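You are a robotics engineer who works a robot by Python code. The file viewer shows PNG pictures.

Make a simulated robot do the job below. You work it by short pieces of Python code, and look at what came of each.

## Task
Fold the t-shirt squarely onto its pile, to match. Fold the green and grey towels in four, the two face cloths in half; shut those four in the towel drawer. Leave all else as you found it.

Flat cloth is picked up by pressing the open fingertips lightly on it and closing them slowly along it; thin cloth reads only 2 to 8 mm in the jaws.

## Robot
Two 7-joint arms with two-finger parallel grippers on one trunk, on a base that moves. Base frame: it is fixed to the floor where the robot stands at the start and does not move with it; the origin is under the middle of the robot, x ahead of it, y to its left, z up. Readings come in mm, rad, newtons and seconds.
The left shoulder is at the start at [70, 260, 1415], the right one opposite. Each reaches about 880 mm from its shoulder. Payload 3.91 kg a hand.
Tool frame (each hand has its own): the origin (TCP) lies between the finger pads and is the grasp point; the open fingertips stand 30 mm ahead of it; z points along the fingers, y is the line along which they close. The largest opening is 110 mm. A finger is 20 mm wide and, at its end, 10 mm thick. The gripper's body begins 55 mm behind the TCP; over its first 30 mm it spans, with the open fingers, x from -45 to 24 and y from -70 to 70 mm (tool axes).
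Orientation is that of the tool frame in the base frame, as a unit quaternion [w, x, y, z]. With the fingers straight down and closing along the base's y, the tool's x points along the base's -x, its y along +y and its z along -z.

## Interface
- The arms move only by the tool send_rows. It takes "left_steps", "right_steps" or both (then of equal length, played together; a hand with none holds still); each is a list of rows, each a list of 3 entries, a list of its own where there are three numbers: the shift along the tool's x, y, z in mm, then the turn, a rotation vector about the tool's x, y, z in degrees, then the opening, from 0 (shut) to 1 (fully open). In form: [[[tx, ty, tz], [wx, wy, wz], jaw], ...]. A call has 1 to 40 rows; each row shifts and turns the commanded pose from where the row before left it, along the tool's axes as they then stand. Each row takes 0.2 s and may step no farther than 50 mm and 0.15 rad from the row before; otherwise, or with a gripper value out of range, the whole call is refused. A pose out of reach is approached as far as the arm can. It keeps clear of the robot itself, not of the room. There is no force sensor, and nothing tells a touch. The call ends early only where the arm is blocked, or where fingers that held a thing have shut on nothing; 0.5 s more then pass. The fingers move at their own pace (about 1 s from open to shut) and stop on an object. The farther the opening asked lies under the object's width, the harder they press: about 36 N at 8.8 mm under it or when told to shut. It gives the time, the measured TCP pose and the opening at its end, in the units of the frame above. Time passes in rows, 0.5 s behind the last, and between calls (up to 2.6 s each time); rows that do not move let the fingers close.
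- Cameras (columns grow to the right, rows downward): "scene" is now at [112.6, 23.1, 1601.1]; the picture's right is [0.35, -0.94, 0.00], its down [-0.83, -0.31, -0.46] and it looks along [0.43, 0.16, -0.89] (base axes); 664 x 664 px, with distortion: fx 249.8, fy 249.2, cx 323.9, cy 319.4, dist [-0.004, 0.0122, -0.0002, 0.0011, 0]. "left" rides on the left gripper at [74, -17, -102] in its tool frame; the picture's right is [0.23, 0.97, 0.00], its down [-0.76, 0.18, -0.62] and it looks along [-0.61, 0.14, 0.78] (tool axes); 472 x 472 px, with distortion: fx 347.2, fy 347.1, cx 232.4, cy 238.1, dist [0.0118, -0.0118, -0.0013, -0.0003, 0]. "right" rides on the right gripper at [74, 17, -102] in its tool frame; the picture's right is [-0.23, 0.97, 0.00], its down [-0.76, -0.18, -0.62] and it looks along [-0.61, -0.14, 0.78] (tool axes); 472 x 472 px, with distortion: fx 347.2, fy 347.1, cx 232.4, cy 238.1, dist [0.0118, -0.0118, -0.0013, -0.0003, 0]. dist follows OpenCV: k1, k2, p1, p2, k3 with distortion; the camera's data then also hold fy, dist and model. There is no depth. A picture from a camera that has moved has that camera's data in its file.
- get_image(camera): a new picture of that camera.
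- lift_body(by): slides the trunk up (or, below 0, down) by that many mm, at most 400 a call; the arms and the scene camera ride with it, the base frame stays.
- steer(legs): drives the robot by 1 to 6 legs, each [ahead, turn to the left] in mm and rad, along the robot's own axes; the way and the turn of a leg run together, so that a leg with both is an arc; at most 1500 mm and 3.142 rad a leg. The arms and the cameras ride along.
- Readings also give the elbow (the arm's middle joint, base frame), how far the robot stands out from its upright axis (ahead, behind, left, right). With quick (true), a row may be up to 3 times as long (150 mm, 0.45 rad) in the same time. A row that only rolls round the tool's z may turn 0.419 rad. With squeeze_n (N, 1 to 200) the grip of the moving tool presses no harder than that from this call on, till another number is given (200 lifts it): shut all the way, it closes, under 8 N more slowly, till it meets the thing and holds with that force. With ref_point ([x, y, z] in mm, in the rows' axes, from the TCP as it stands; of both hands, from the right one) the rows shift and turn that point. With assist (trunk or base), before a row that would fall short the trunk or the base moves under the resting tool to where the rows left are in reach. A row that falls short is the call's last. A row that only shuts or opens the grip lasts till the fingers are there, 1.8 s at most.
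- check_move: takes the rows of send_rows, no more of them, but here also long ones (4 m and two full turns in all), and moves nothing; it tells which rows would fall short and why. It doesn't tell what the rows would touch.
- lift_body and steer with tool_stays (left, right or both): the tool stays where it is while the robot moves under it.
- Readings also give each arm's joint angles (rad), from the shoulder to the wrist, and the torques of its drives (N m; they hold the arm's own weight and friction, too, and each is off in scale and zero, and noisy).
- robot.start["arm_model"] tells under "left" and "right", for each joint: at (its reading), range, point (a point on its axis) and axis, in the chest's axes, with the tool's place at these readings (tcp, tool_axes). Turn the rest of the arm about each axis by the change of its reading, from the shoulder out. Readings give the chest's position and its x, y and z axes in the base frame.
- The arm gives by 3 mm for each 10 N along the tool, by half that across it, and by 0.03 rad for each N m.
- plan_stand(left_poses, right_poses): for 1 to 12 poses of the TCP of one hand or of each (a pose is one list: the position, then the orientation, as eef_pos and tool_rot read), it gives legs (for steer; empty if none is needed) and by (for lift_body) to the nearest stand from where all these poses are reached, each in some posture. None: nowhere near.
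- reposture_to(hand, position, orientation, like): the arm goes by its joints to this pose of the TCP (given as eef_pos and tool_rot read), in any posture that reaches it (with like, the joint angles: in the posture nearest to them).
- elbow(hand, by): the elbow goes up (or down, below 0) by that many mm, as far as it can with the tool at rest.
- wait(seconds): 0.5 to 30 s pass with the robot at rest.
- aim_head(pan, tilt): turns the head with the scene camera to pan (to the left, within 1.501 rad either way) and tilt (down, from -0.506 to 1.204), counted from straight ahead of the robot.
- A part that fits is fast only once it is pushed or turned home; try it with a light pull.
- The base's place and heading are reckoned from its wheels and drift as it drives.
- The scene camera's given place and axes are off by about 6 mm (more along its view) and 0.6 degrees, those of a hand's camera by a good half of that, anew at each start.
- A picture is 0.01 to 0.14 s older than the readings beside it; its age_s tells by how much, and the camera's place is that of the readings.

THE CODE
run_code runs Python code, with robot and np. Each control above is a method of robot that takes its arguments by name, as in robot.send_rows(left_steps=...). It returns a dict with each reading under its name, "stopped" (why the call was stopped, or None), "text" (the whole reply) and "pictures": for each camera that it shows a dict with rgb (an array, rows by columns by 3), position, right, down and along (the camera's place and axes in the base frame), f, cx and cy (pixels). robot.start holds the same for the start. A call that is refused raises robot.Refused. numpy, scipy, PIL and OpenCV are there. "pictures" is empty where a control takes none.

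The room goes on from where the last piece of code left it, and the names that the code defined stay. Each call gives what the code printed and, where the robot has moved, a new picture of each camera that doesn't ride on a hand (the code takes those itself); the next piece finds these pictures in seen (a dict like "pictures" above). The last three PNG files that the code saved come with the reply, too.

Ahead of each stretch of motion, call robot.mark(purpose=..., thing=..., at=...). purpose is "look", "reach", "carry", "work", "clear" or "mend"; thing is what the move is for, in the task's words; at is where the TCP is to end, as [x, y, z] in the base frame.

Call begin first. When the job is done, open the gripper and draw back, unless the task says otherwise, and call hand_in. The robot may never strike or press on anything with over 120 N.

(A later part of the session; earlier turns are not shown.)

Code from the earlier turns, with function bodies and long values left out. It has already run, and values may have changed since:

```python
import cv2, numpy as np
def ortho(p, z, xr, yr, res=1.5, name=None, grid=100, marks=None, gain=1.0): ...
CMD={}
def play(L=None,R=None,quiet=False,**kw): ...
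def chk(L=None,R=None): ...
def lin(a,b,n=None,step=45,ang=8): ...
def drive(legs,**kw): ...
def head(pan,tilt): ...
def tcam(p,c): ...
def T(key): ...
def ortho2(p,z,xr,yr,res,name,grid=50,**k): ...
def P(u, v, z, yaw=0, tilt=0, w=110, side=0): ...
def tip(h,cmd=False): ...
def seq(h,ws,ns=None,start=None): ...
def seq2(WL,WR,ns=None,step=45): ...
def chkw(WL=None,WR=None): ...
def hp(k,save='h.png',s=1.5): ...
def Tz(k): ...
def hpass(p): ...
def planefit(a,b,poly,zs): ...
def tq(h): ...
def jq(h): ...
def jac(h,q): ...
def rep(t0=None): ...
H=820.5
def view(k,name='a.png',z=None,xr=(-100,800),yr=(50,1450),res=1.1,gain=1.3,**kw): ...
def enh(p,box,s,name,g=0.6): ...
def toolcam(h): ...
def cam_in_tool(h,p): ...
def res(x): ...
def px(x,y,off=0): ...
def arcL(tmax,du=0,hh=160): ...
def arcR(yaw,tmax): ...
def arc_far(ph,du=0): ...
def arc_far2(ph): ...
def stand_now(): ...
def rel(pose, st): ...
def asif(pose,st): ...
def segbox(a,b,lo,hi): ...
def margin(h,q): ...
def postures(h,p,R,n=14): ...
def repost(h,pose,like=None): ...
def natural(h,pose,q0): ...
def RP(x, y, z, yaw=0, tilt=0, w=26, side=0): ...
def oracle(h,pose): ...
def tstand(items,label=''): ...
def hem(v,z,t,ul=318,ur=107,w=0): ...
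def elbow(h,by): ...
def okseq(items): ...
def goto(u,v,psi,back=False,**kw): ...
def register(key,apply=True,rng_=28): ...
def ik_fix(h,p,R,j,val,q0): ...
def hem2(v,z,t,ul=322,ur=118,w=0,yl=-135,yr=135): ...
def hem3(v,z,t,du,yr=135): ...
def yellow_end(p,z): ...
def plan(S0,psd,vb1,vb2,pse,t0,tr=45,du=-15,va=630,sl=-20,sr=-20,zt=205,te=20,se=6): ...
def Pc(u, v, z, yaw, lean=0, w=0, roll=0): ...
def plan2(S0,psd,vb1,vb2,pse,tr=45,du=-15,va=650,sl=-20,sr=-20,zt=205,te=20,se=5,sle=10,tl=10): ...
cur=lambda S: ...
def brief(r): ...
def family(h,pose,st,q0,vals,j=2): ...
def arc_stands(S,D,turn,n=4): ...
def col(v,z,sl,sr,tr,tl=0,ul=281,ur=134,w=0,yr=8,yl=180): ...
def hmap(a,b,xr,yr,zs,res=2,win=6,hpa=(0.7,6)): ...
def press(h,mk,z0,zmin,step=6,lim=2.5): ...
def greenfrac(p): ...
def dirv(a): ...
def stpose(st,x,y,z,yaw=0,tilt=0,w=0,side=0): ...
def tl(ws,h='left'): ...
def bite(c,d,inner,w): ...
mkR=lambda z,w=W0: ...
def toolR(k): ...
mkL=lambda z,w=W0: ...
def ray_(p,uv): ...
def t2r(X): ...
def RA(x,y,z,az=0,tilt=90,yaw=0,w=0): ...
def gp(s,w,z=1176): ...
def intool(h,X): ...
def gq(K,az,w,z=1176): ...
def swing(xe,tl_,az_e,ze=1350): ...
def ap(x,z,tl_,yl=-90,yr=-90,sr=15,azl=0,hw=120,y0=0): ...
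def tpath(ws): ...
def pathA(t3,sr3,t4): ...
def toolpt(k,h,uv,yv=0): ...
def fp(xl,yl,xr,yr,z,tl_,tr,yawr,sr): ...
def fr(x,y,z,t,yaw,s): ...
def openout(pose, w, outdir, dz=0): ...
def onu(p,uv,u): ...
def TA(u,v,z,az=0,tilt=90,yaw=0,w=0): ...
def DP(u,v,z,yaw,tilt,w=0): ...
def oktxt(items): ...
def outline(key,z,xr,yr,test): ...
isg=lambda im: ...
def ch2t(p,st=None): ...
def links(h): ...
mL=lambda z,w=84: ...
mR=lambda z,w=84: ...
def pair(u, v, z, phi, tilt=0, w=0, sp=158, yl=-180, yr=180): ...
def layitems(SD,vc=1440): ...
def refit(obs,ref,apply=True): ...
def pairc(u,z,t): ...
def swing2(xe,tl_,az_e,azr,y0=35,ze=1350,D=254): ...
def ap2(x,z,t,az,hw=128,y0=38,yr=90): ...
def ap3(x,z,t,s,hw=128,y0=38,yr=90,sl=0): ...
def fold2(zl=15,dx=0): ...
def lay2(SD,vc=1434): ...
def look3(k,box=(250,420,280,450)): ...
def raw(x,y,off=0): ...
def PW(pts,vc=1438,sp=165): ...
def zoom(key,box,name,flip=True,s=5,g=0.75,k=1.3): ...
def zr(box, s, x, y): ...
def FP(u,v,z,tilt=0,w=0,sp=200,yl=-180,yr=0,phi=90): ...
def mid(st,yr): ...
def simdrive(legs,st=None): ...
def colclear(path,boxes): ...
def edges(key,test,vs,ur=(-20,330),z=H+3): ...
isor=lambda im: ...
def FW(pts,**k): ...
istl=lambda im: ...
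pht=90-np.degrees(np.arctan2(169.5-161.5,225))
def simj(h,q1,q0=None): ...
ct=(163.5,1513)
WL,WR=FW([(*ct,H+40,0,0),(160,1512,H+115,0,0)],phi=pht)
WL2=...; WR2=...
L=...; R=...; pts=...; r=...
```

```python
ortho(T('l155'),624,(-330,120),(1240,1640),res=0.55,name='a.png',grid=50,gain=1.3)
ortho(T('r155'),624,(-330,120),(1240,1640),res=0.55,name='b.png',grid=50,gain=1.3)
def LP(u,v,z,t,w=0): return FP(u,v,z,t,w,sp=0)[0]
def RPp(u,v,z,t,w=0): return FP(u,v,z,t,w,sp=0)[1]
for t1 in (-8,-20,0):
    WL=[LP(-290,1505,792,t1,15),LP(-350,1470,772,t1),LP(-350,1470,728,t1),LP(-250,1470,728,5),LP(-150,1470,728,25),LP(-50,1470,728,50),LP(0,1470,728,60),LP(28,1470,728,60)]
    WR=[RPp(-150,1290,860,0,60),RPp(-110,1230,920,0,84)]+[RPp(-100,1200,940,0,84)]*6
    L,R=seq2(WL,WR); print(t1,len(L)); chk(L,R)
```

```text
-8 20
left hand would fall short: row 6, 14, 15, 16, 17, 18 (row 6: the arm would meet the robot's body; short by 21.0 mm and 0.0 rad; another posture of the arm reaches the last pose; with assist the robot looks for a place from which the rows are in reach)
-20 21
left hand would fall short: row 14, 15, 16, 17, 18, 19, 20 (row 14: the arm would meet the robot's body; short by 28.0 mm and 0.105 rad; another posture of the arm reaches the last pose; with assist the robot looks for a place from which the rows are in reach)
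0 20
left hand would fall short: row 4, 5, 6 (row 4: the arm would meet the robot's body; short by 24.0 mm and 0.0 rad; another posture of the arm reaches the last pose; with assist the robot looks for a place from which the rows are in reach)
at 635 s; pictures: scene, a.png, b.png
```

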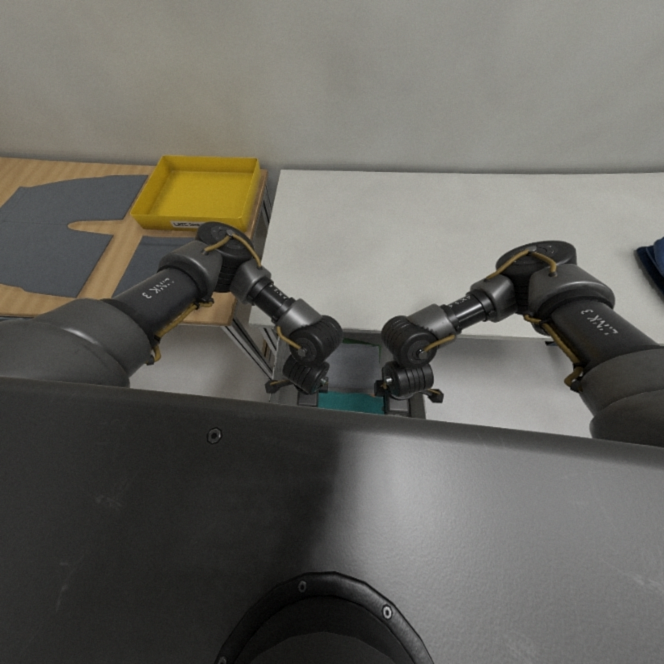

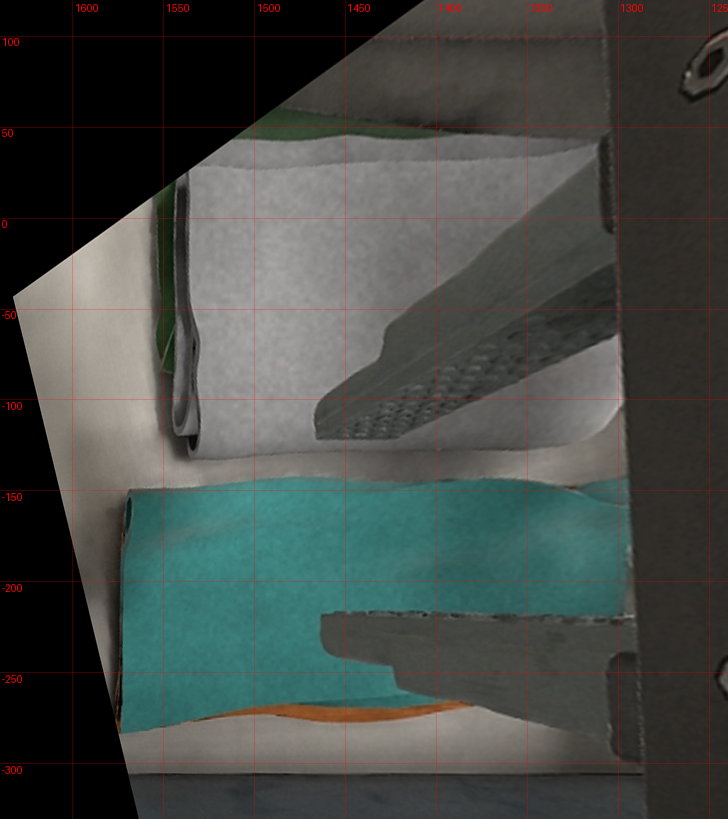

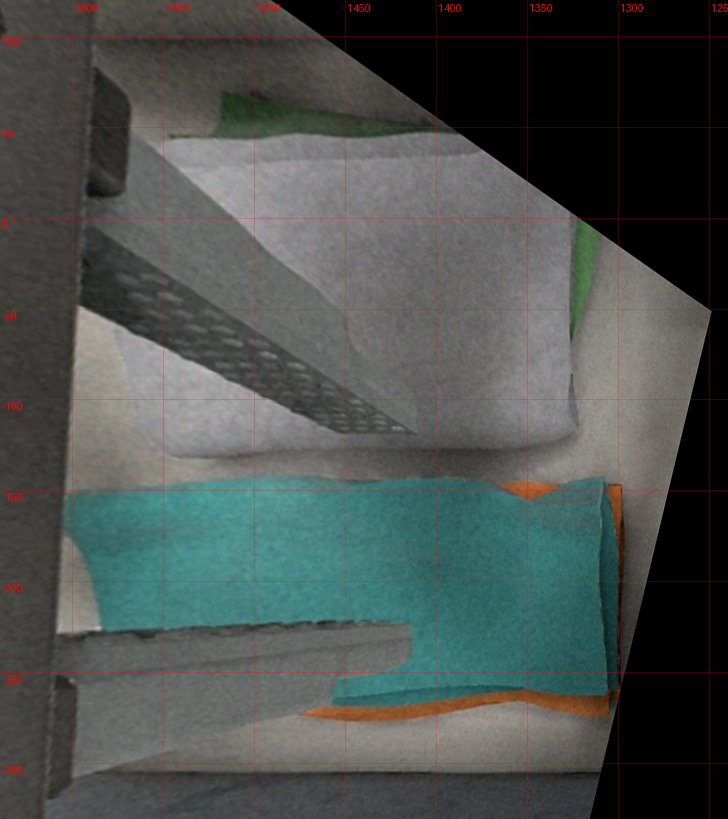

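```python
n=stand_now()
for back in (165,200):
  st=(n[0]-back*np.cos(np.radians(n[2])),n[1]-back*np.sin(np.radians(n[2])),n[2],n[3])
  for vv in (1490,1520):
    WL=[LP(-352,vv+10,772,0,0),LP(-350,vv,728,3),LP(-250,vv,728,14),LP(-150,vv,728,32),LP(-50,vv,728,52),LP(0,vv,728,60),LP(30,vv,728,60)]
    WR=[RPp(-330,1300,840,0,60),RPp(-300,1250,890,0,84)]+[RPp(-290,1230,900,0,84)]*5
    L,R=seq2([asif(p,st) for p in WL],[asif(p,st) for p in WR]); print(back,vv,len(L)); chk(L,R)
```

```text
165 1490 16
every row is in reach
165 1520 16
every row is in reach
200 1490 16
every row is in reach
200 1520 16
every row is in reach
at 635 s; pictures: scene
```

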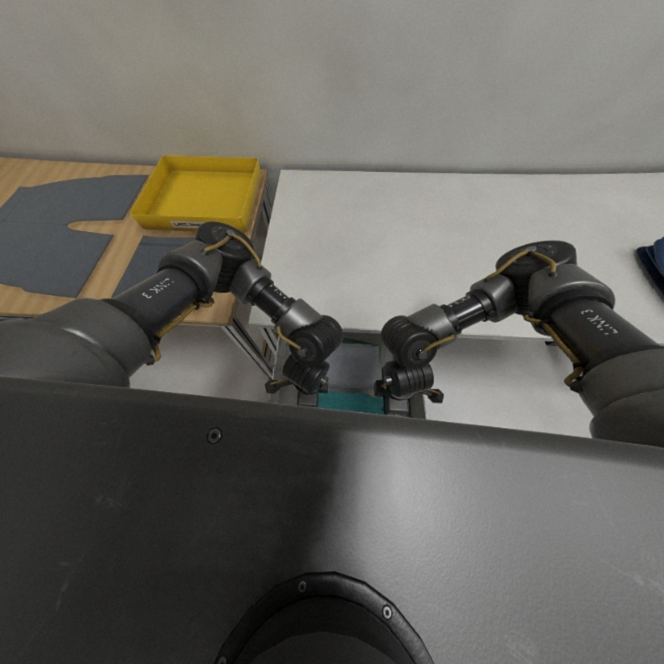

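```python
robot.mark(purpose='reach',thing='towel drawer front',at=list(LP(-350,1480,728,3)[0]))
drive([[-170,0.0]]); rep(); look3(156,(250,420,250,420))
ortho(T('l156'),746,(-420,-240),(1300,1680),res=0.4,name='c.png',grid=20,gain=1.5);
```

```text
t=636.9 stopped=None
 left: pos [308.1, 464.5, 819.3] err [0.0, 0.0, 0.0] w 42.5 elbow [515.0, 584.0, 1142.0] q [1.145, -0.009, -2.101, 2.039, -1.264, -0.571, 2.108]
 right: pos [261.1, 270.0, 820.3] err [0.0, 0.0, 0.0] w 44.6 elbow [364.0, 55.0, 1149.0] q [1.164, 0.229, -2.142, 2.168, -1.21, -0.644, 1.88]
 base [56.4, 472.8, -0.275] chest z 1312.7 out [490.0, 280.0, 330.0, 400.0]
 base in table frame [-598. 1496.] -2.2
left cmd [-353.1 1547.3  789.3] err [0. 0. 0.] w 42.5 tq [17.2  -2.76  5.4   3.1   0.18 -0.03 -0.04]
right cmd [-353.3 1347.3  790.3] err [0. 0. 0.] w 44.6 tq [20.73 -0.26  5.97  4.6  -0.02  0.08 -0.05]
at 637 s; pictures: scene, a.png, b.png, c.png
```

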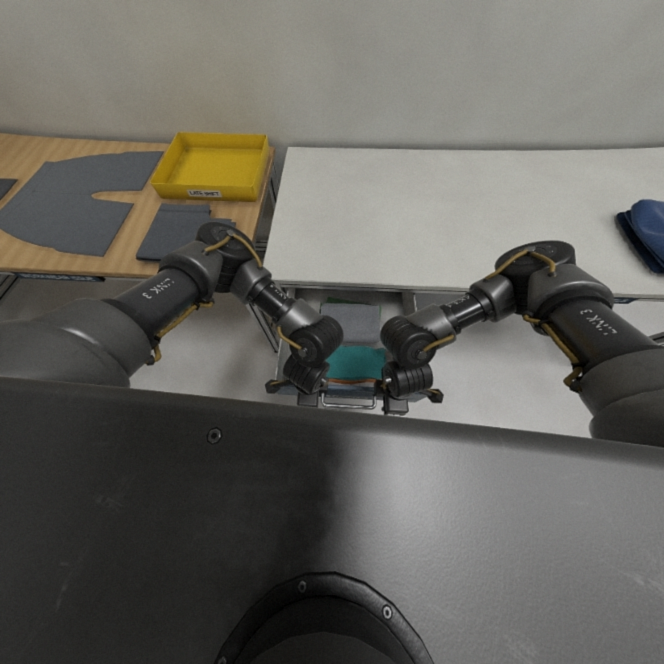

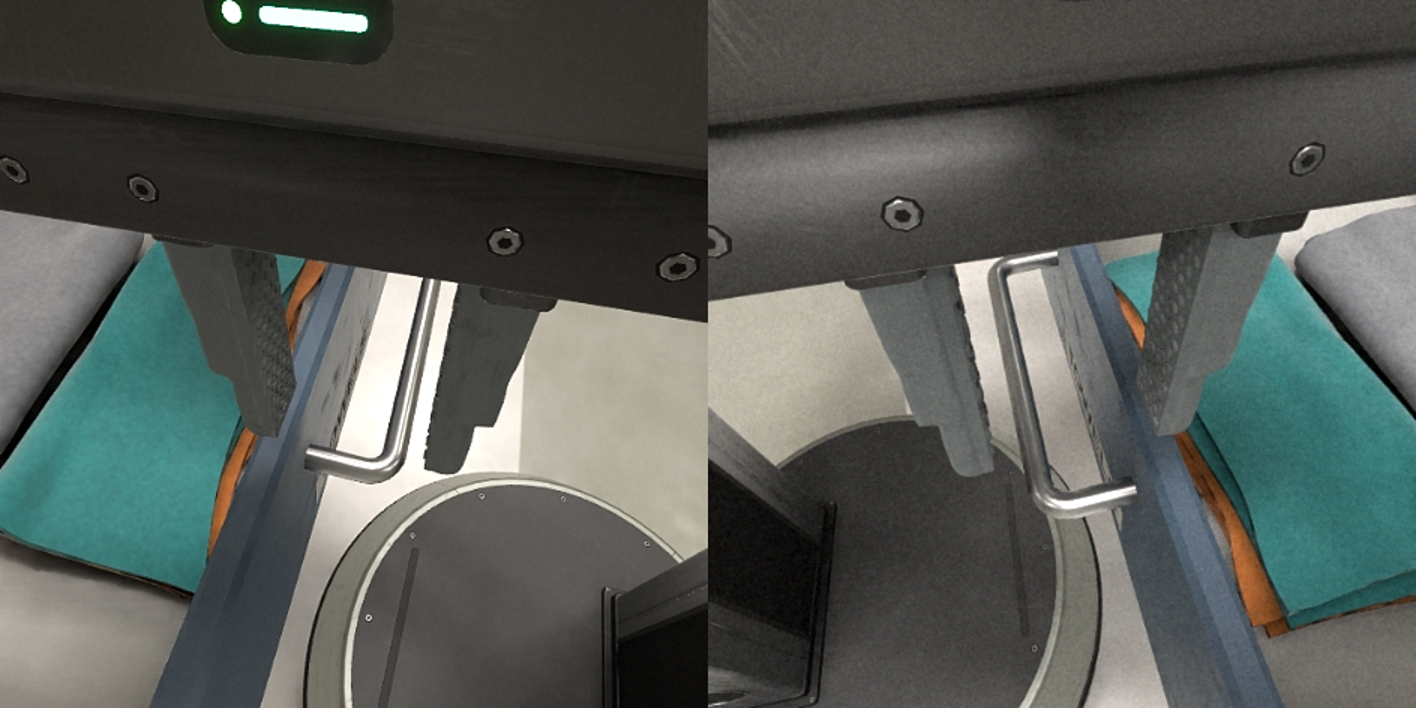

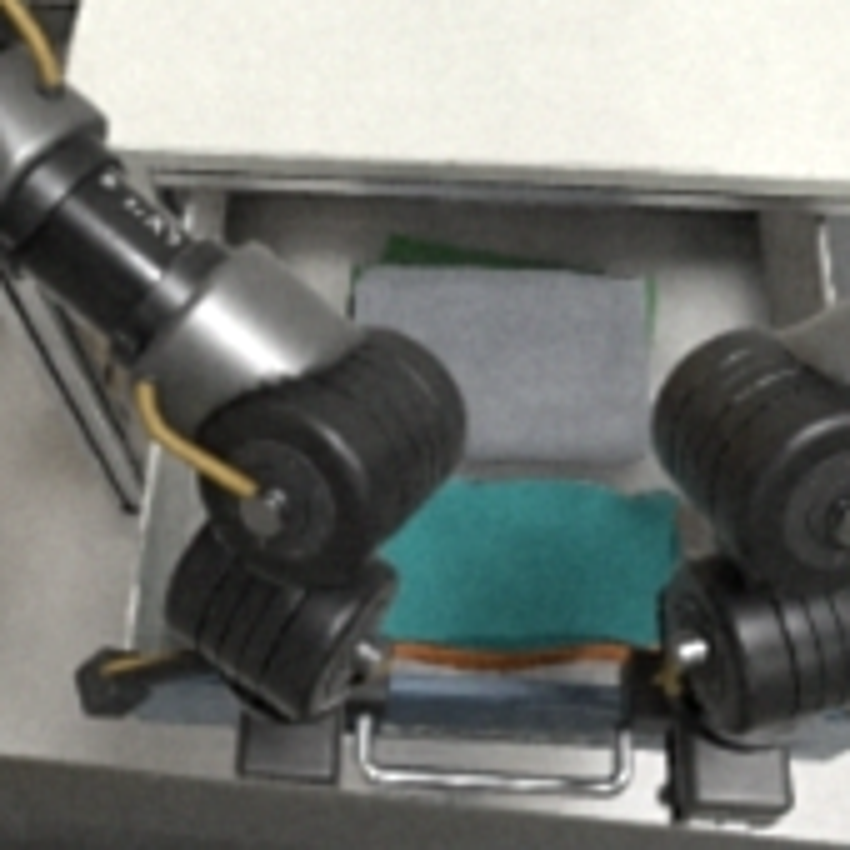

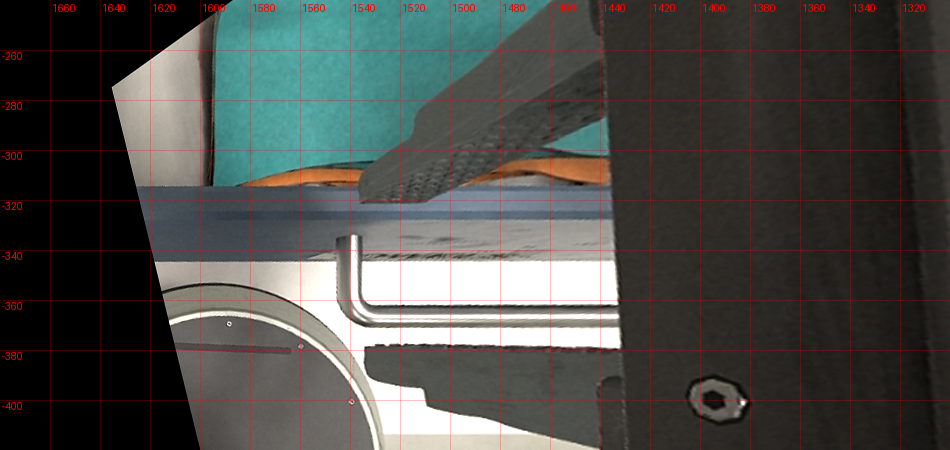

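```python
vv=1480
WL=[LP(-353,vv+20,772,0,0),LP(-351,vv,729,3),LP(-332,vv,728,5),LP(-250,vv,728,14),LP(-150,vv,728,32),LP(-50,vv,728,52),LP(-12,vv,728,59),LP(6,vv,728,60)]
WR=[RPp(-340,1300,835,0,60),RPp(-320,1260,870,0,84),RPp(-305,1240,890,0,84)]+[RPp(-300,1235,895,0,84)]*5
L,R=seq2(WL,WR,ns=[3,2,2,4,4,4,2,2]); r=chk(L+lin(WL[-1],LP(30,vv,728,60),1),R+[R[-1]])
if 'short' not in r['text']:
    play(L[:5],R[:5],quiet=True)
    robot.mark(purpose='work',thing='shut the towel drawer',at=list(LP(23,vv,728,60)[0]))
    play(L[5:],R[5:]); rep(); look3(157,(230,400,250,420))
```

```text
every row is in reach
t=642.4 stopped=None
 left: pos [614.1, 321.3, 743.8] err [-0.6, -0.1, 0.8] w 0.0 elbow [458.0, 542.0, 1089.0] q [0.981, -0.173, -2.391, 0.944, -0.25, -1.124, 1.051]
 right: pos [284.6, 149.5, 925.5] err [-0.5, 0.7, 0.5] w 83.5 elbow [309.0, -73.0, 1265.0] q [1.468, 0.621, -2.086, 2.443, -1.241, -0.489, 1.719]
 base [56.4, 472.8, -0.277] chest z 1312.9 out [610.0, 280.0, 330.0, 540.0]
 ** left joints allow a turn about the tool's z of : [4.363, -3.84]
 ** right joints allow a turn about the tool's z of : [1.222, -4.712]
left cmd [   6. 1480.  728.] err [-0.6 -0.2  0.8] w 0.0 tq [23.58 -6.34  4.41 -2.36  1.13 -1.13 -0.07]
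right cmd [-300. 1235.  895.] err [-0.7  0.7  0.5] w 83.5 tq [20.33  0.46  5.65  3.22 -0.04 -0.07 -0.04]
at 642 s; pictures: scene, a.png, b.png
```

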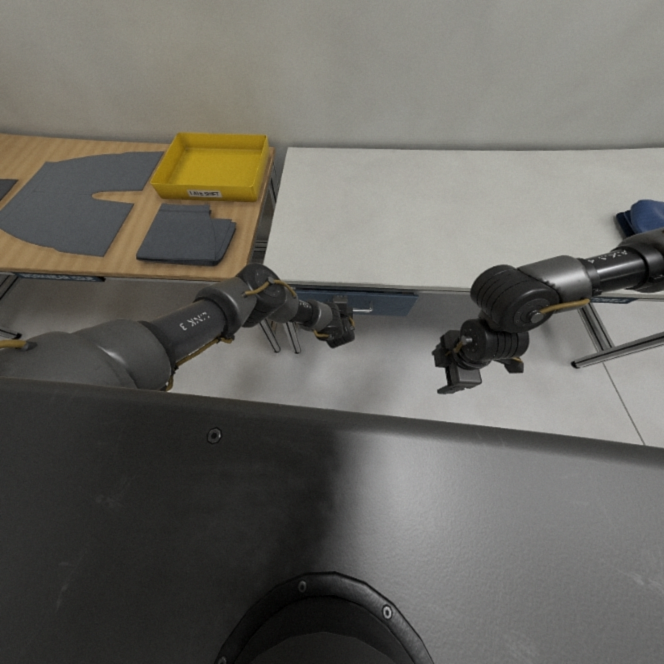

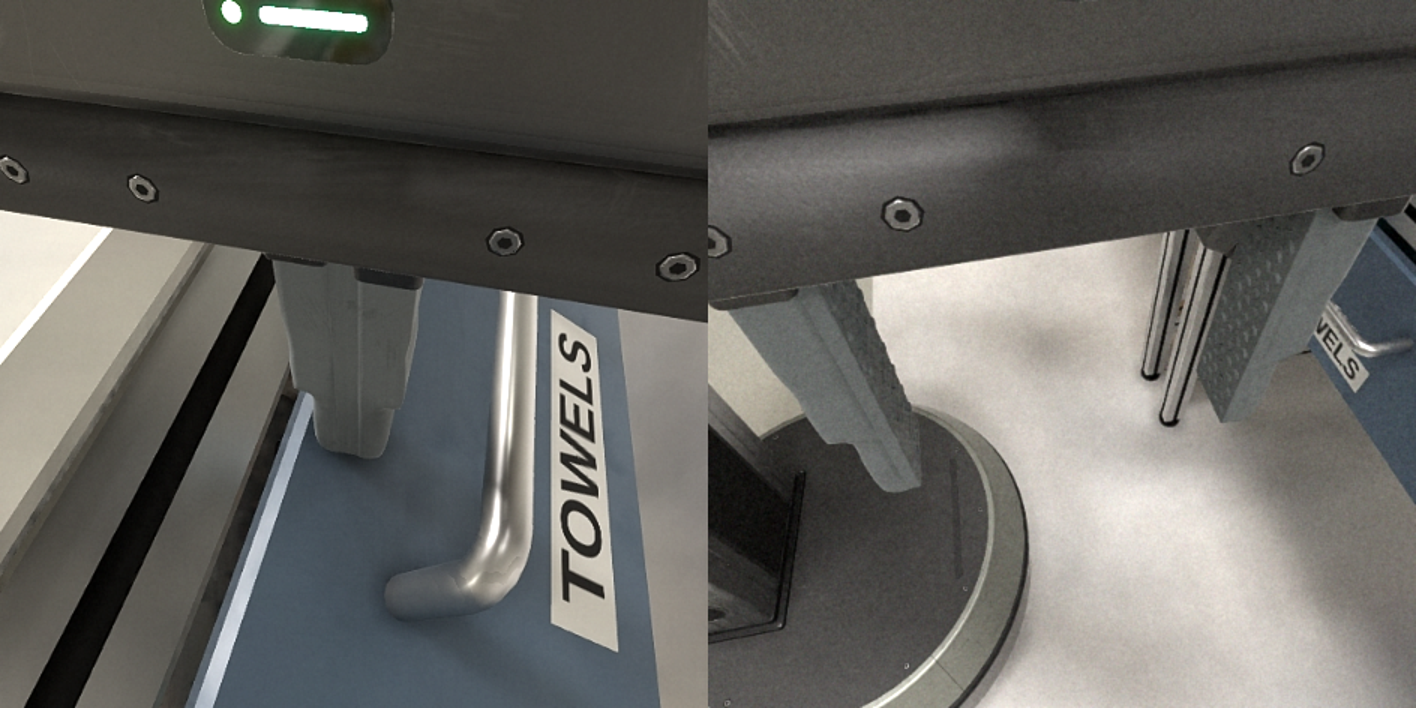

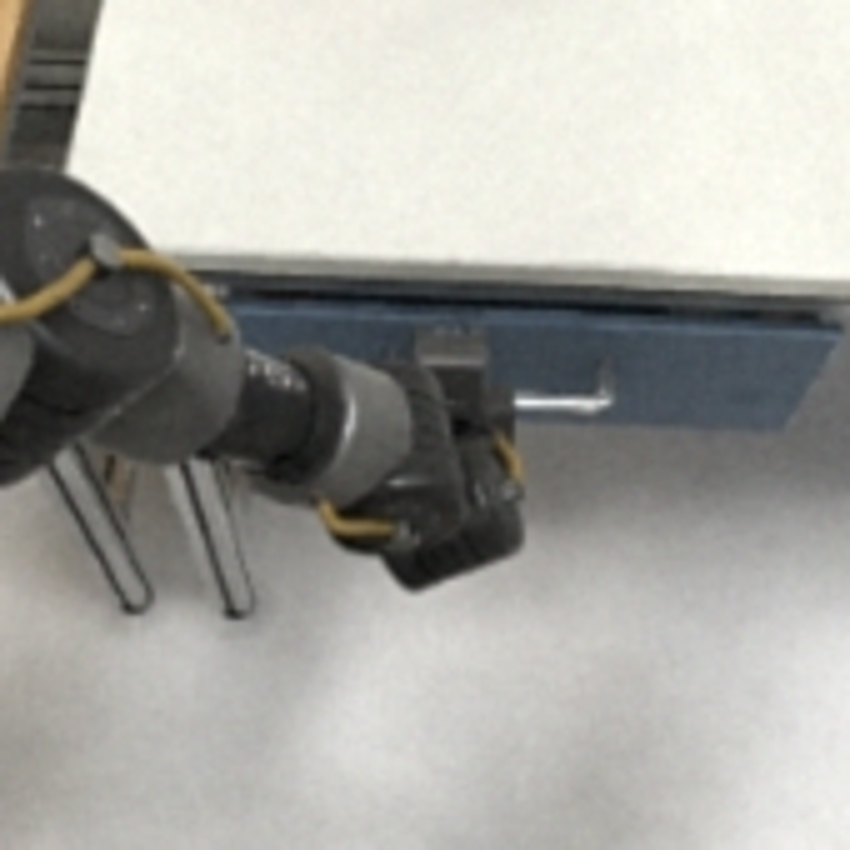

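```python
t0={h:tq(h).copy() for h in ('left','right')}
for uu,n in ((20,3),(24,1),(27,1),(30,1),(33,1)):
    play(lin(CMD['left'],LP(uu,vv,728,60),n),quiet=True)
    e=tip('left')-tip('left',True); F=-np.linalg.lstsq(jac('left',jq('left'))[:3].T,tq('left')-t0['left'],rcond=None)[0]
    print(uu,e.round(1),F.round(1))
    if e[0]<-2.4 or np.linalg.norm(F)>14: break
look3(158,(230,400,250,420))
```

```text
20 [-1.4 -0.2  0.9] [ 2.4 -3.4 -2.6]
24 [-4.2 -0.3  1. ] [-6.5 -0.3  1.8]
at 644 s; pictures: scene, a.png, b.png
```

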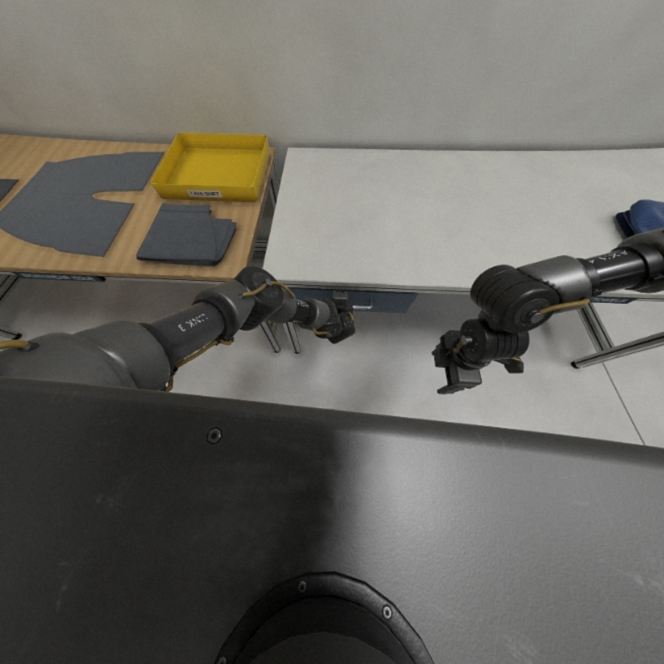

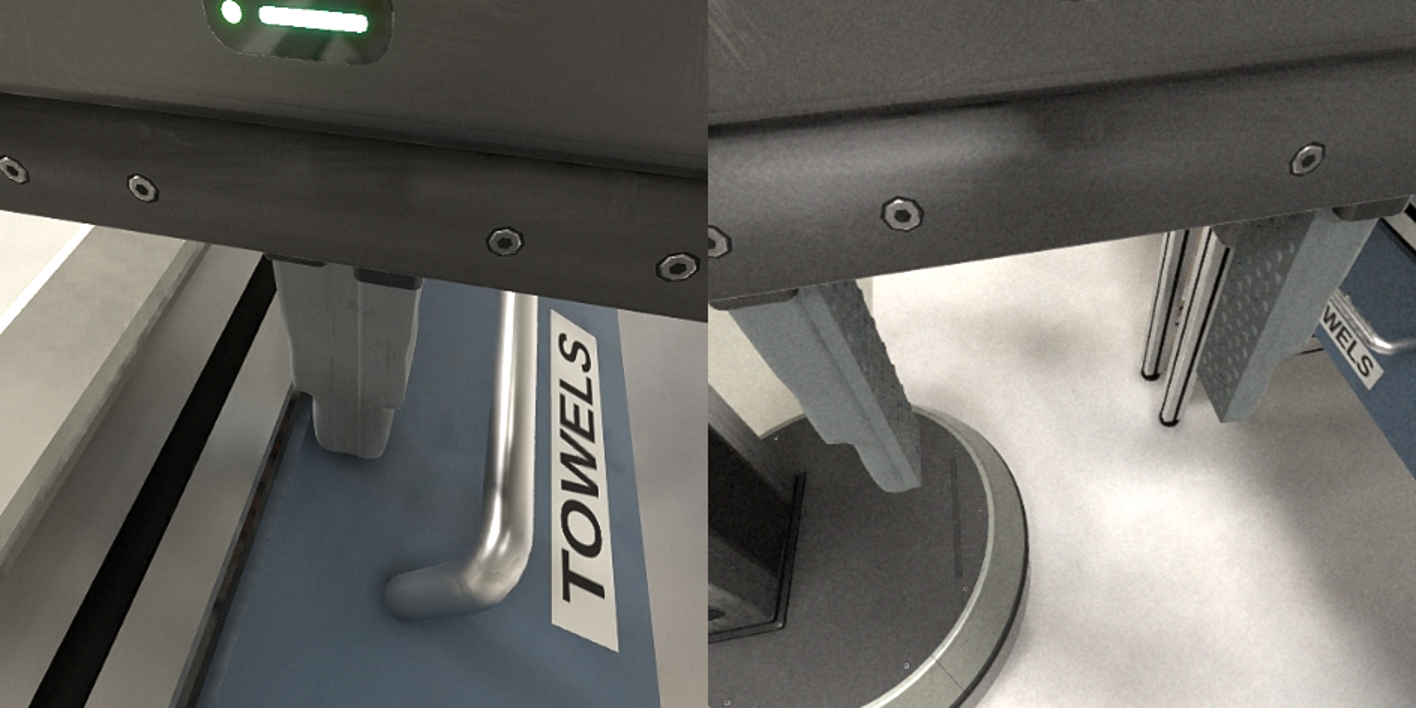

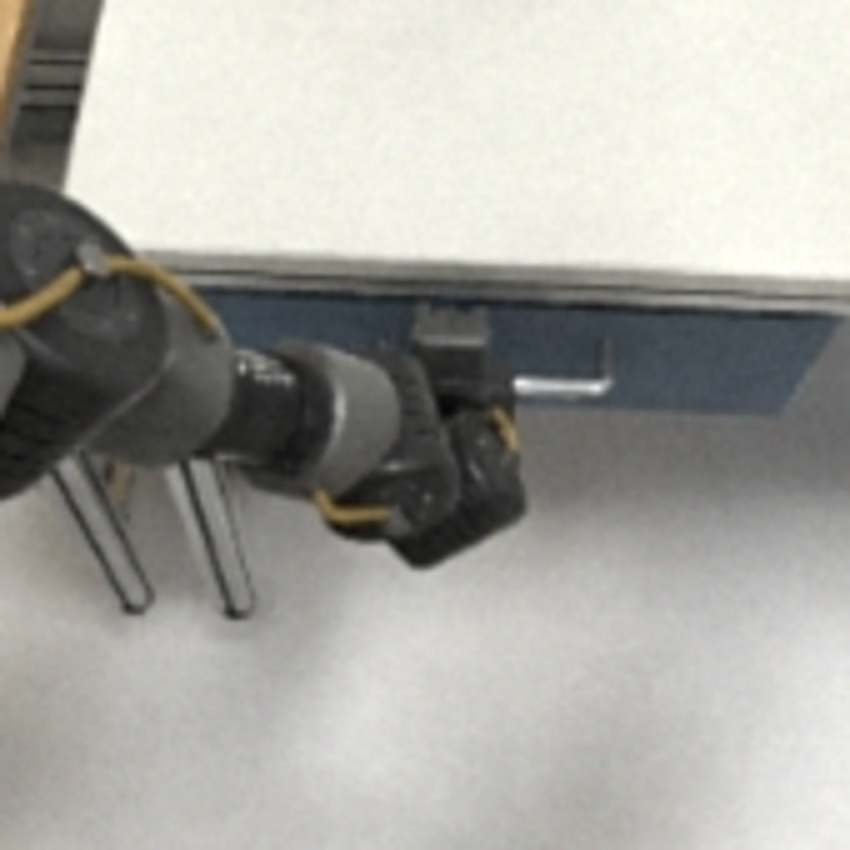

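```python
robot.mark(purpose='clear',thing='towel drawer',at=list(LP(-290,1720,895,0,110)[0]))
WL=[LP(-25,vv,748,58,0),LP(-110,1530,810,38,50),LP(-280,1700,895,0,110)]
WR=[RPp(-300,1235,895,0,84),RPp(-300,1235,895,0,95),RPp(-300,1235,895,0,110)]
L,R=seq2(WL,WR,ns=[2,0,0]); r=chk(L,R)
if 'short' not in r['text']:
    play(L,R); look3(159,(230,400,250,420))
    ortho(T('s159'),700.5,(-80,100),(1150,1720),res=0.6,name='c.png',grid=20,gain=1.5)
```

```text
left hand would fall short: row 10, 11 (row 10: joint 6 at its end (1 is at the shoulder); short by 29.0 mm and 0.087 rad; another posture of the arm reaches the last pose; with assist the robot looks for a place from which the rows are in reach)
at 644 s; pictures: scene
```

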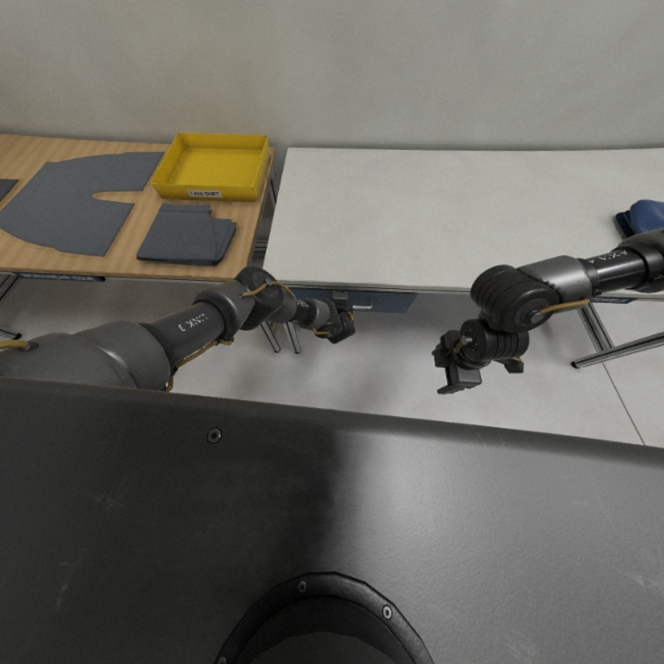

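```python
robot.mark(purpose='clear',thing='towel drawer',at=list(LP(-200,1600,800,35,110)[0]))
WL=[LP(-25,vv,748,58,0),LP(-100,1520,780,48,50),LP(-200,1600,800,35,110)]
L=seq('left',WL,ns=[2,3,4]); r=chk(L)
if 'short' not in r['text']:
    play(L); look3(159,(230,400,250,420))
    ortho(T('s159'),700.5,(-80,100),(1150,1720),res=0.6,name='c.png',grid=20,gain=1.5)
```

```text
every row is in reach
t=646.1 stopped=None
 left: pos [450.6, 484.8, 825.2] err [-0.5, 0.6, 0.6] w 110.2 elbow [428.0, 799.0, 1025.0] q [0.592, 0.496, -1.529, 2.051, -0.518, -1.576, 0.515]
 right: pos [284.5, 149.7, 925.4] err [-0.6, 0.9, 0.4] w 83.5 elbow [309.0, -74.0, 1265.0] q [1.468, 0.621, -2.086, 2.443, -1.241, -0.489, 1.717]
 base [56.4, 472.8, -0.277] chest z 1312.9 out [470.0, 280.0, 480.0, 540.0]
 ** left joints allow a turn about the tool's z of : [3.84, -3.316]
at 646 s; pictures: scene, a.png, b.png, c.png
```

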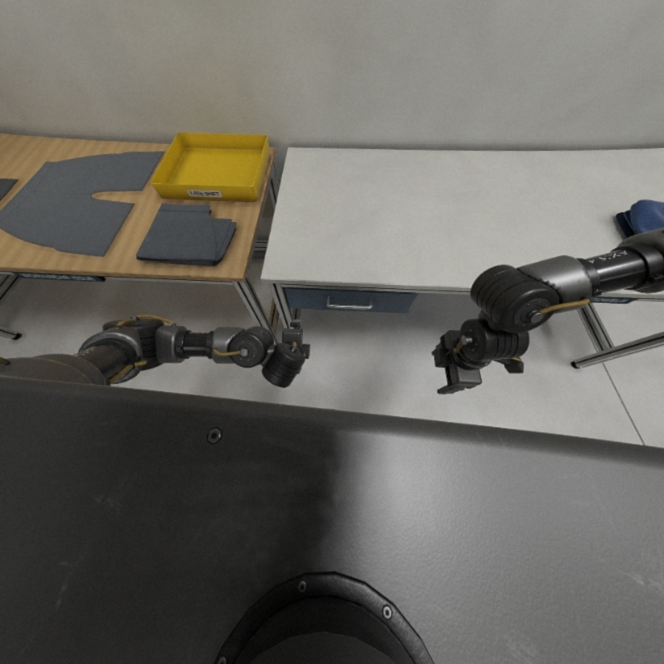

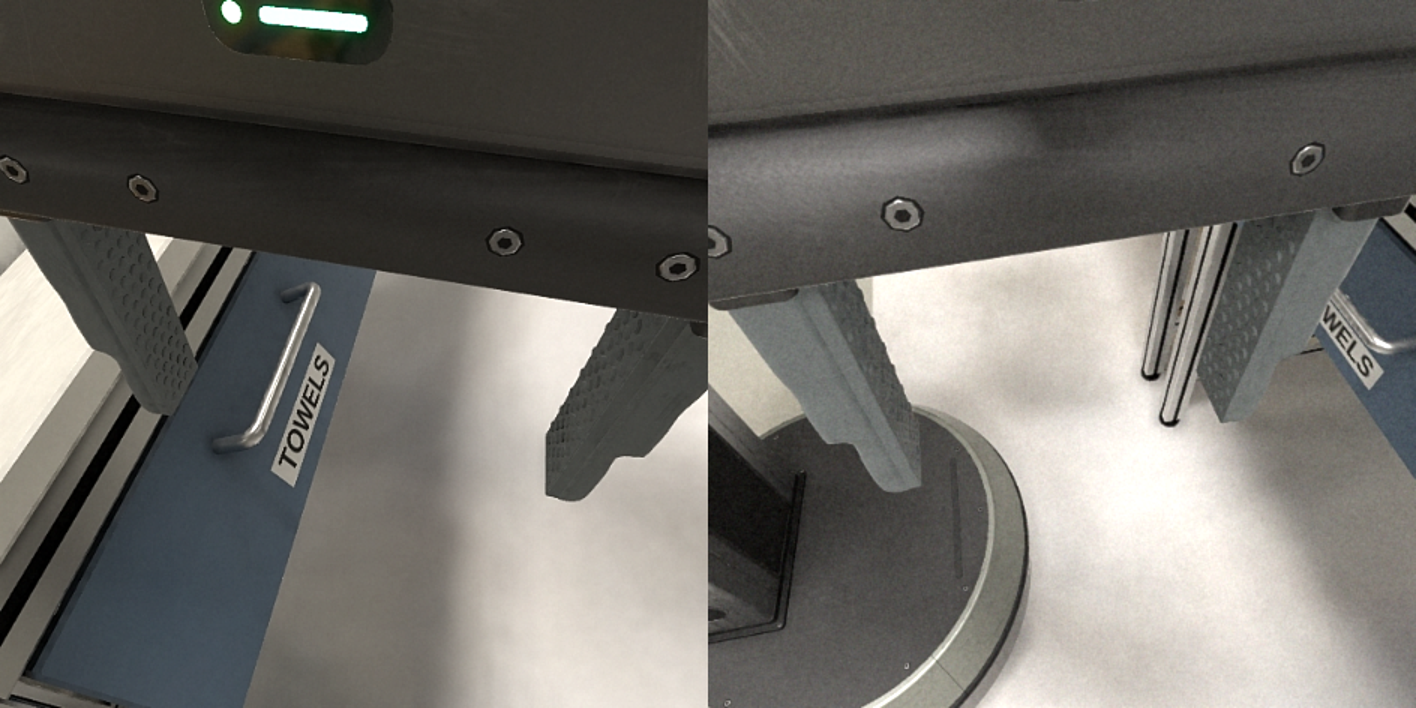

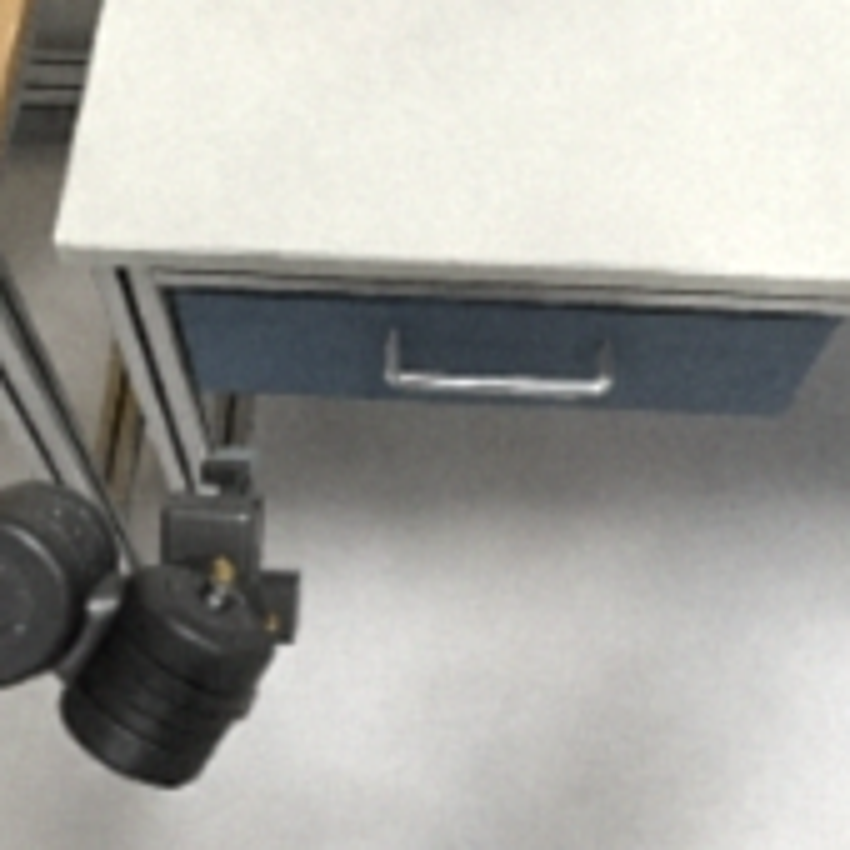

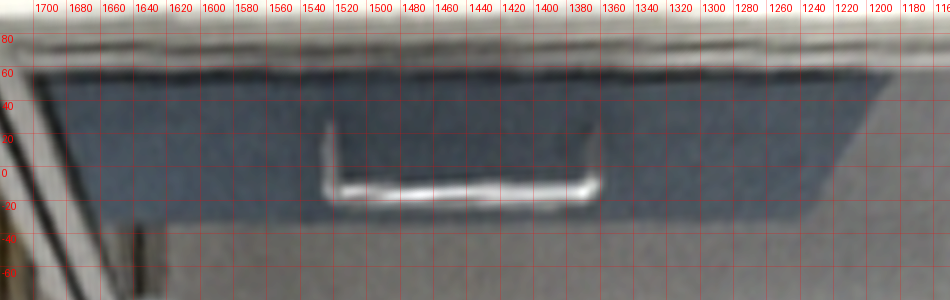

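```python
zoom('s127',(300,440,455,625),'a.png',flip=False,s=5,g=0.85,k=1.4)
zoom('s156',(180,300,590,664),'b.png',flip=False,s=6,g=0.85,k=1.4)
rep()
```

```text
left cmd [-200. 1600.  800.] err [-0.5  0.3  0.7] w 110.2 tq [14.15  1.17  4.37  5.14  0.59 -0.51  0.06]
right cmd [-300. 1235.  895.] err [-0.8  0.9  0.4] w 83.5 tq [20.9  -0.08  5.6   3.33 -0.17 -0.1   0.03]
at 646 s; pictures: a.png, b.png
```

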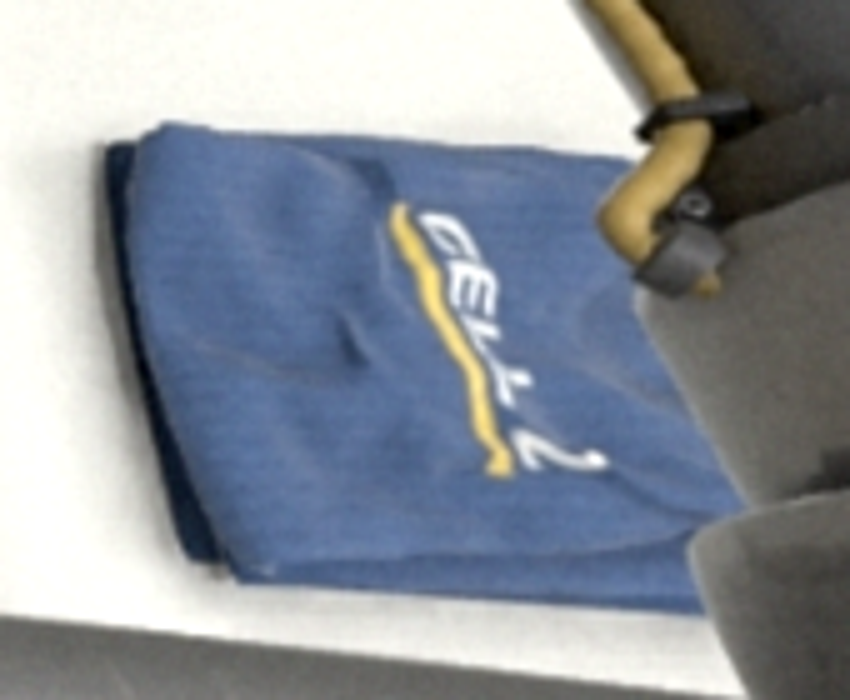

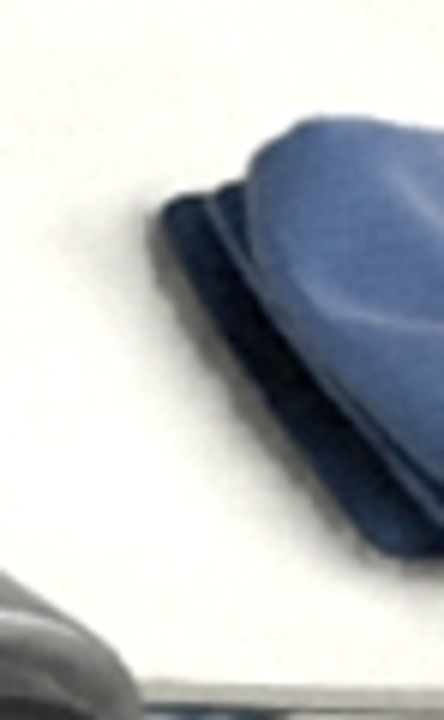

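Request:
hand_in()

```text
Handed in.
```

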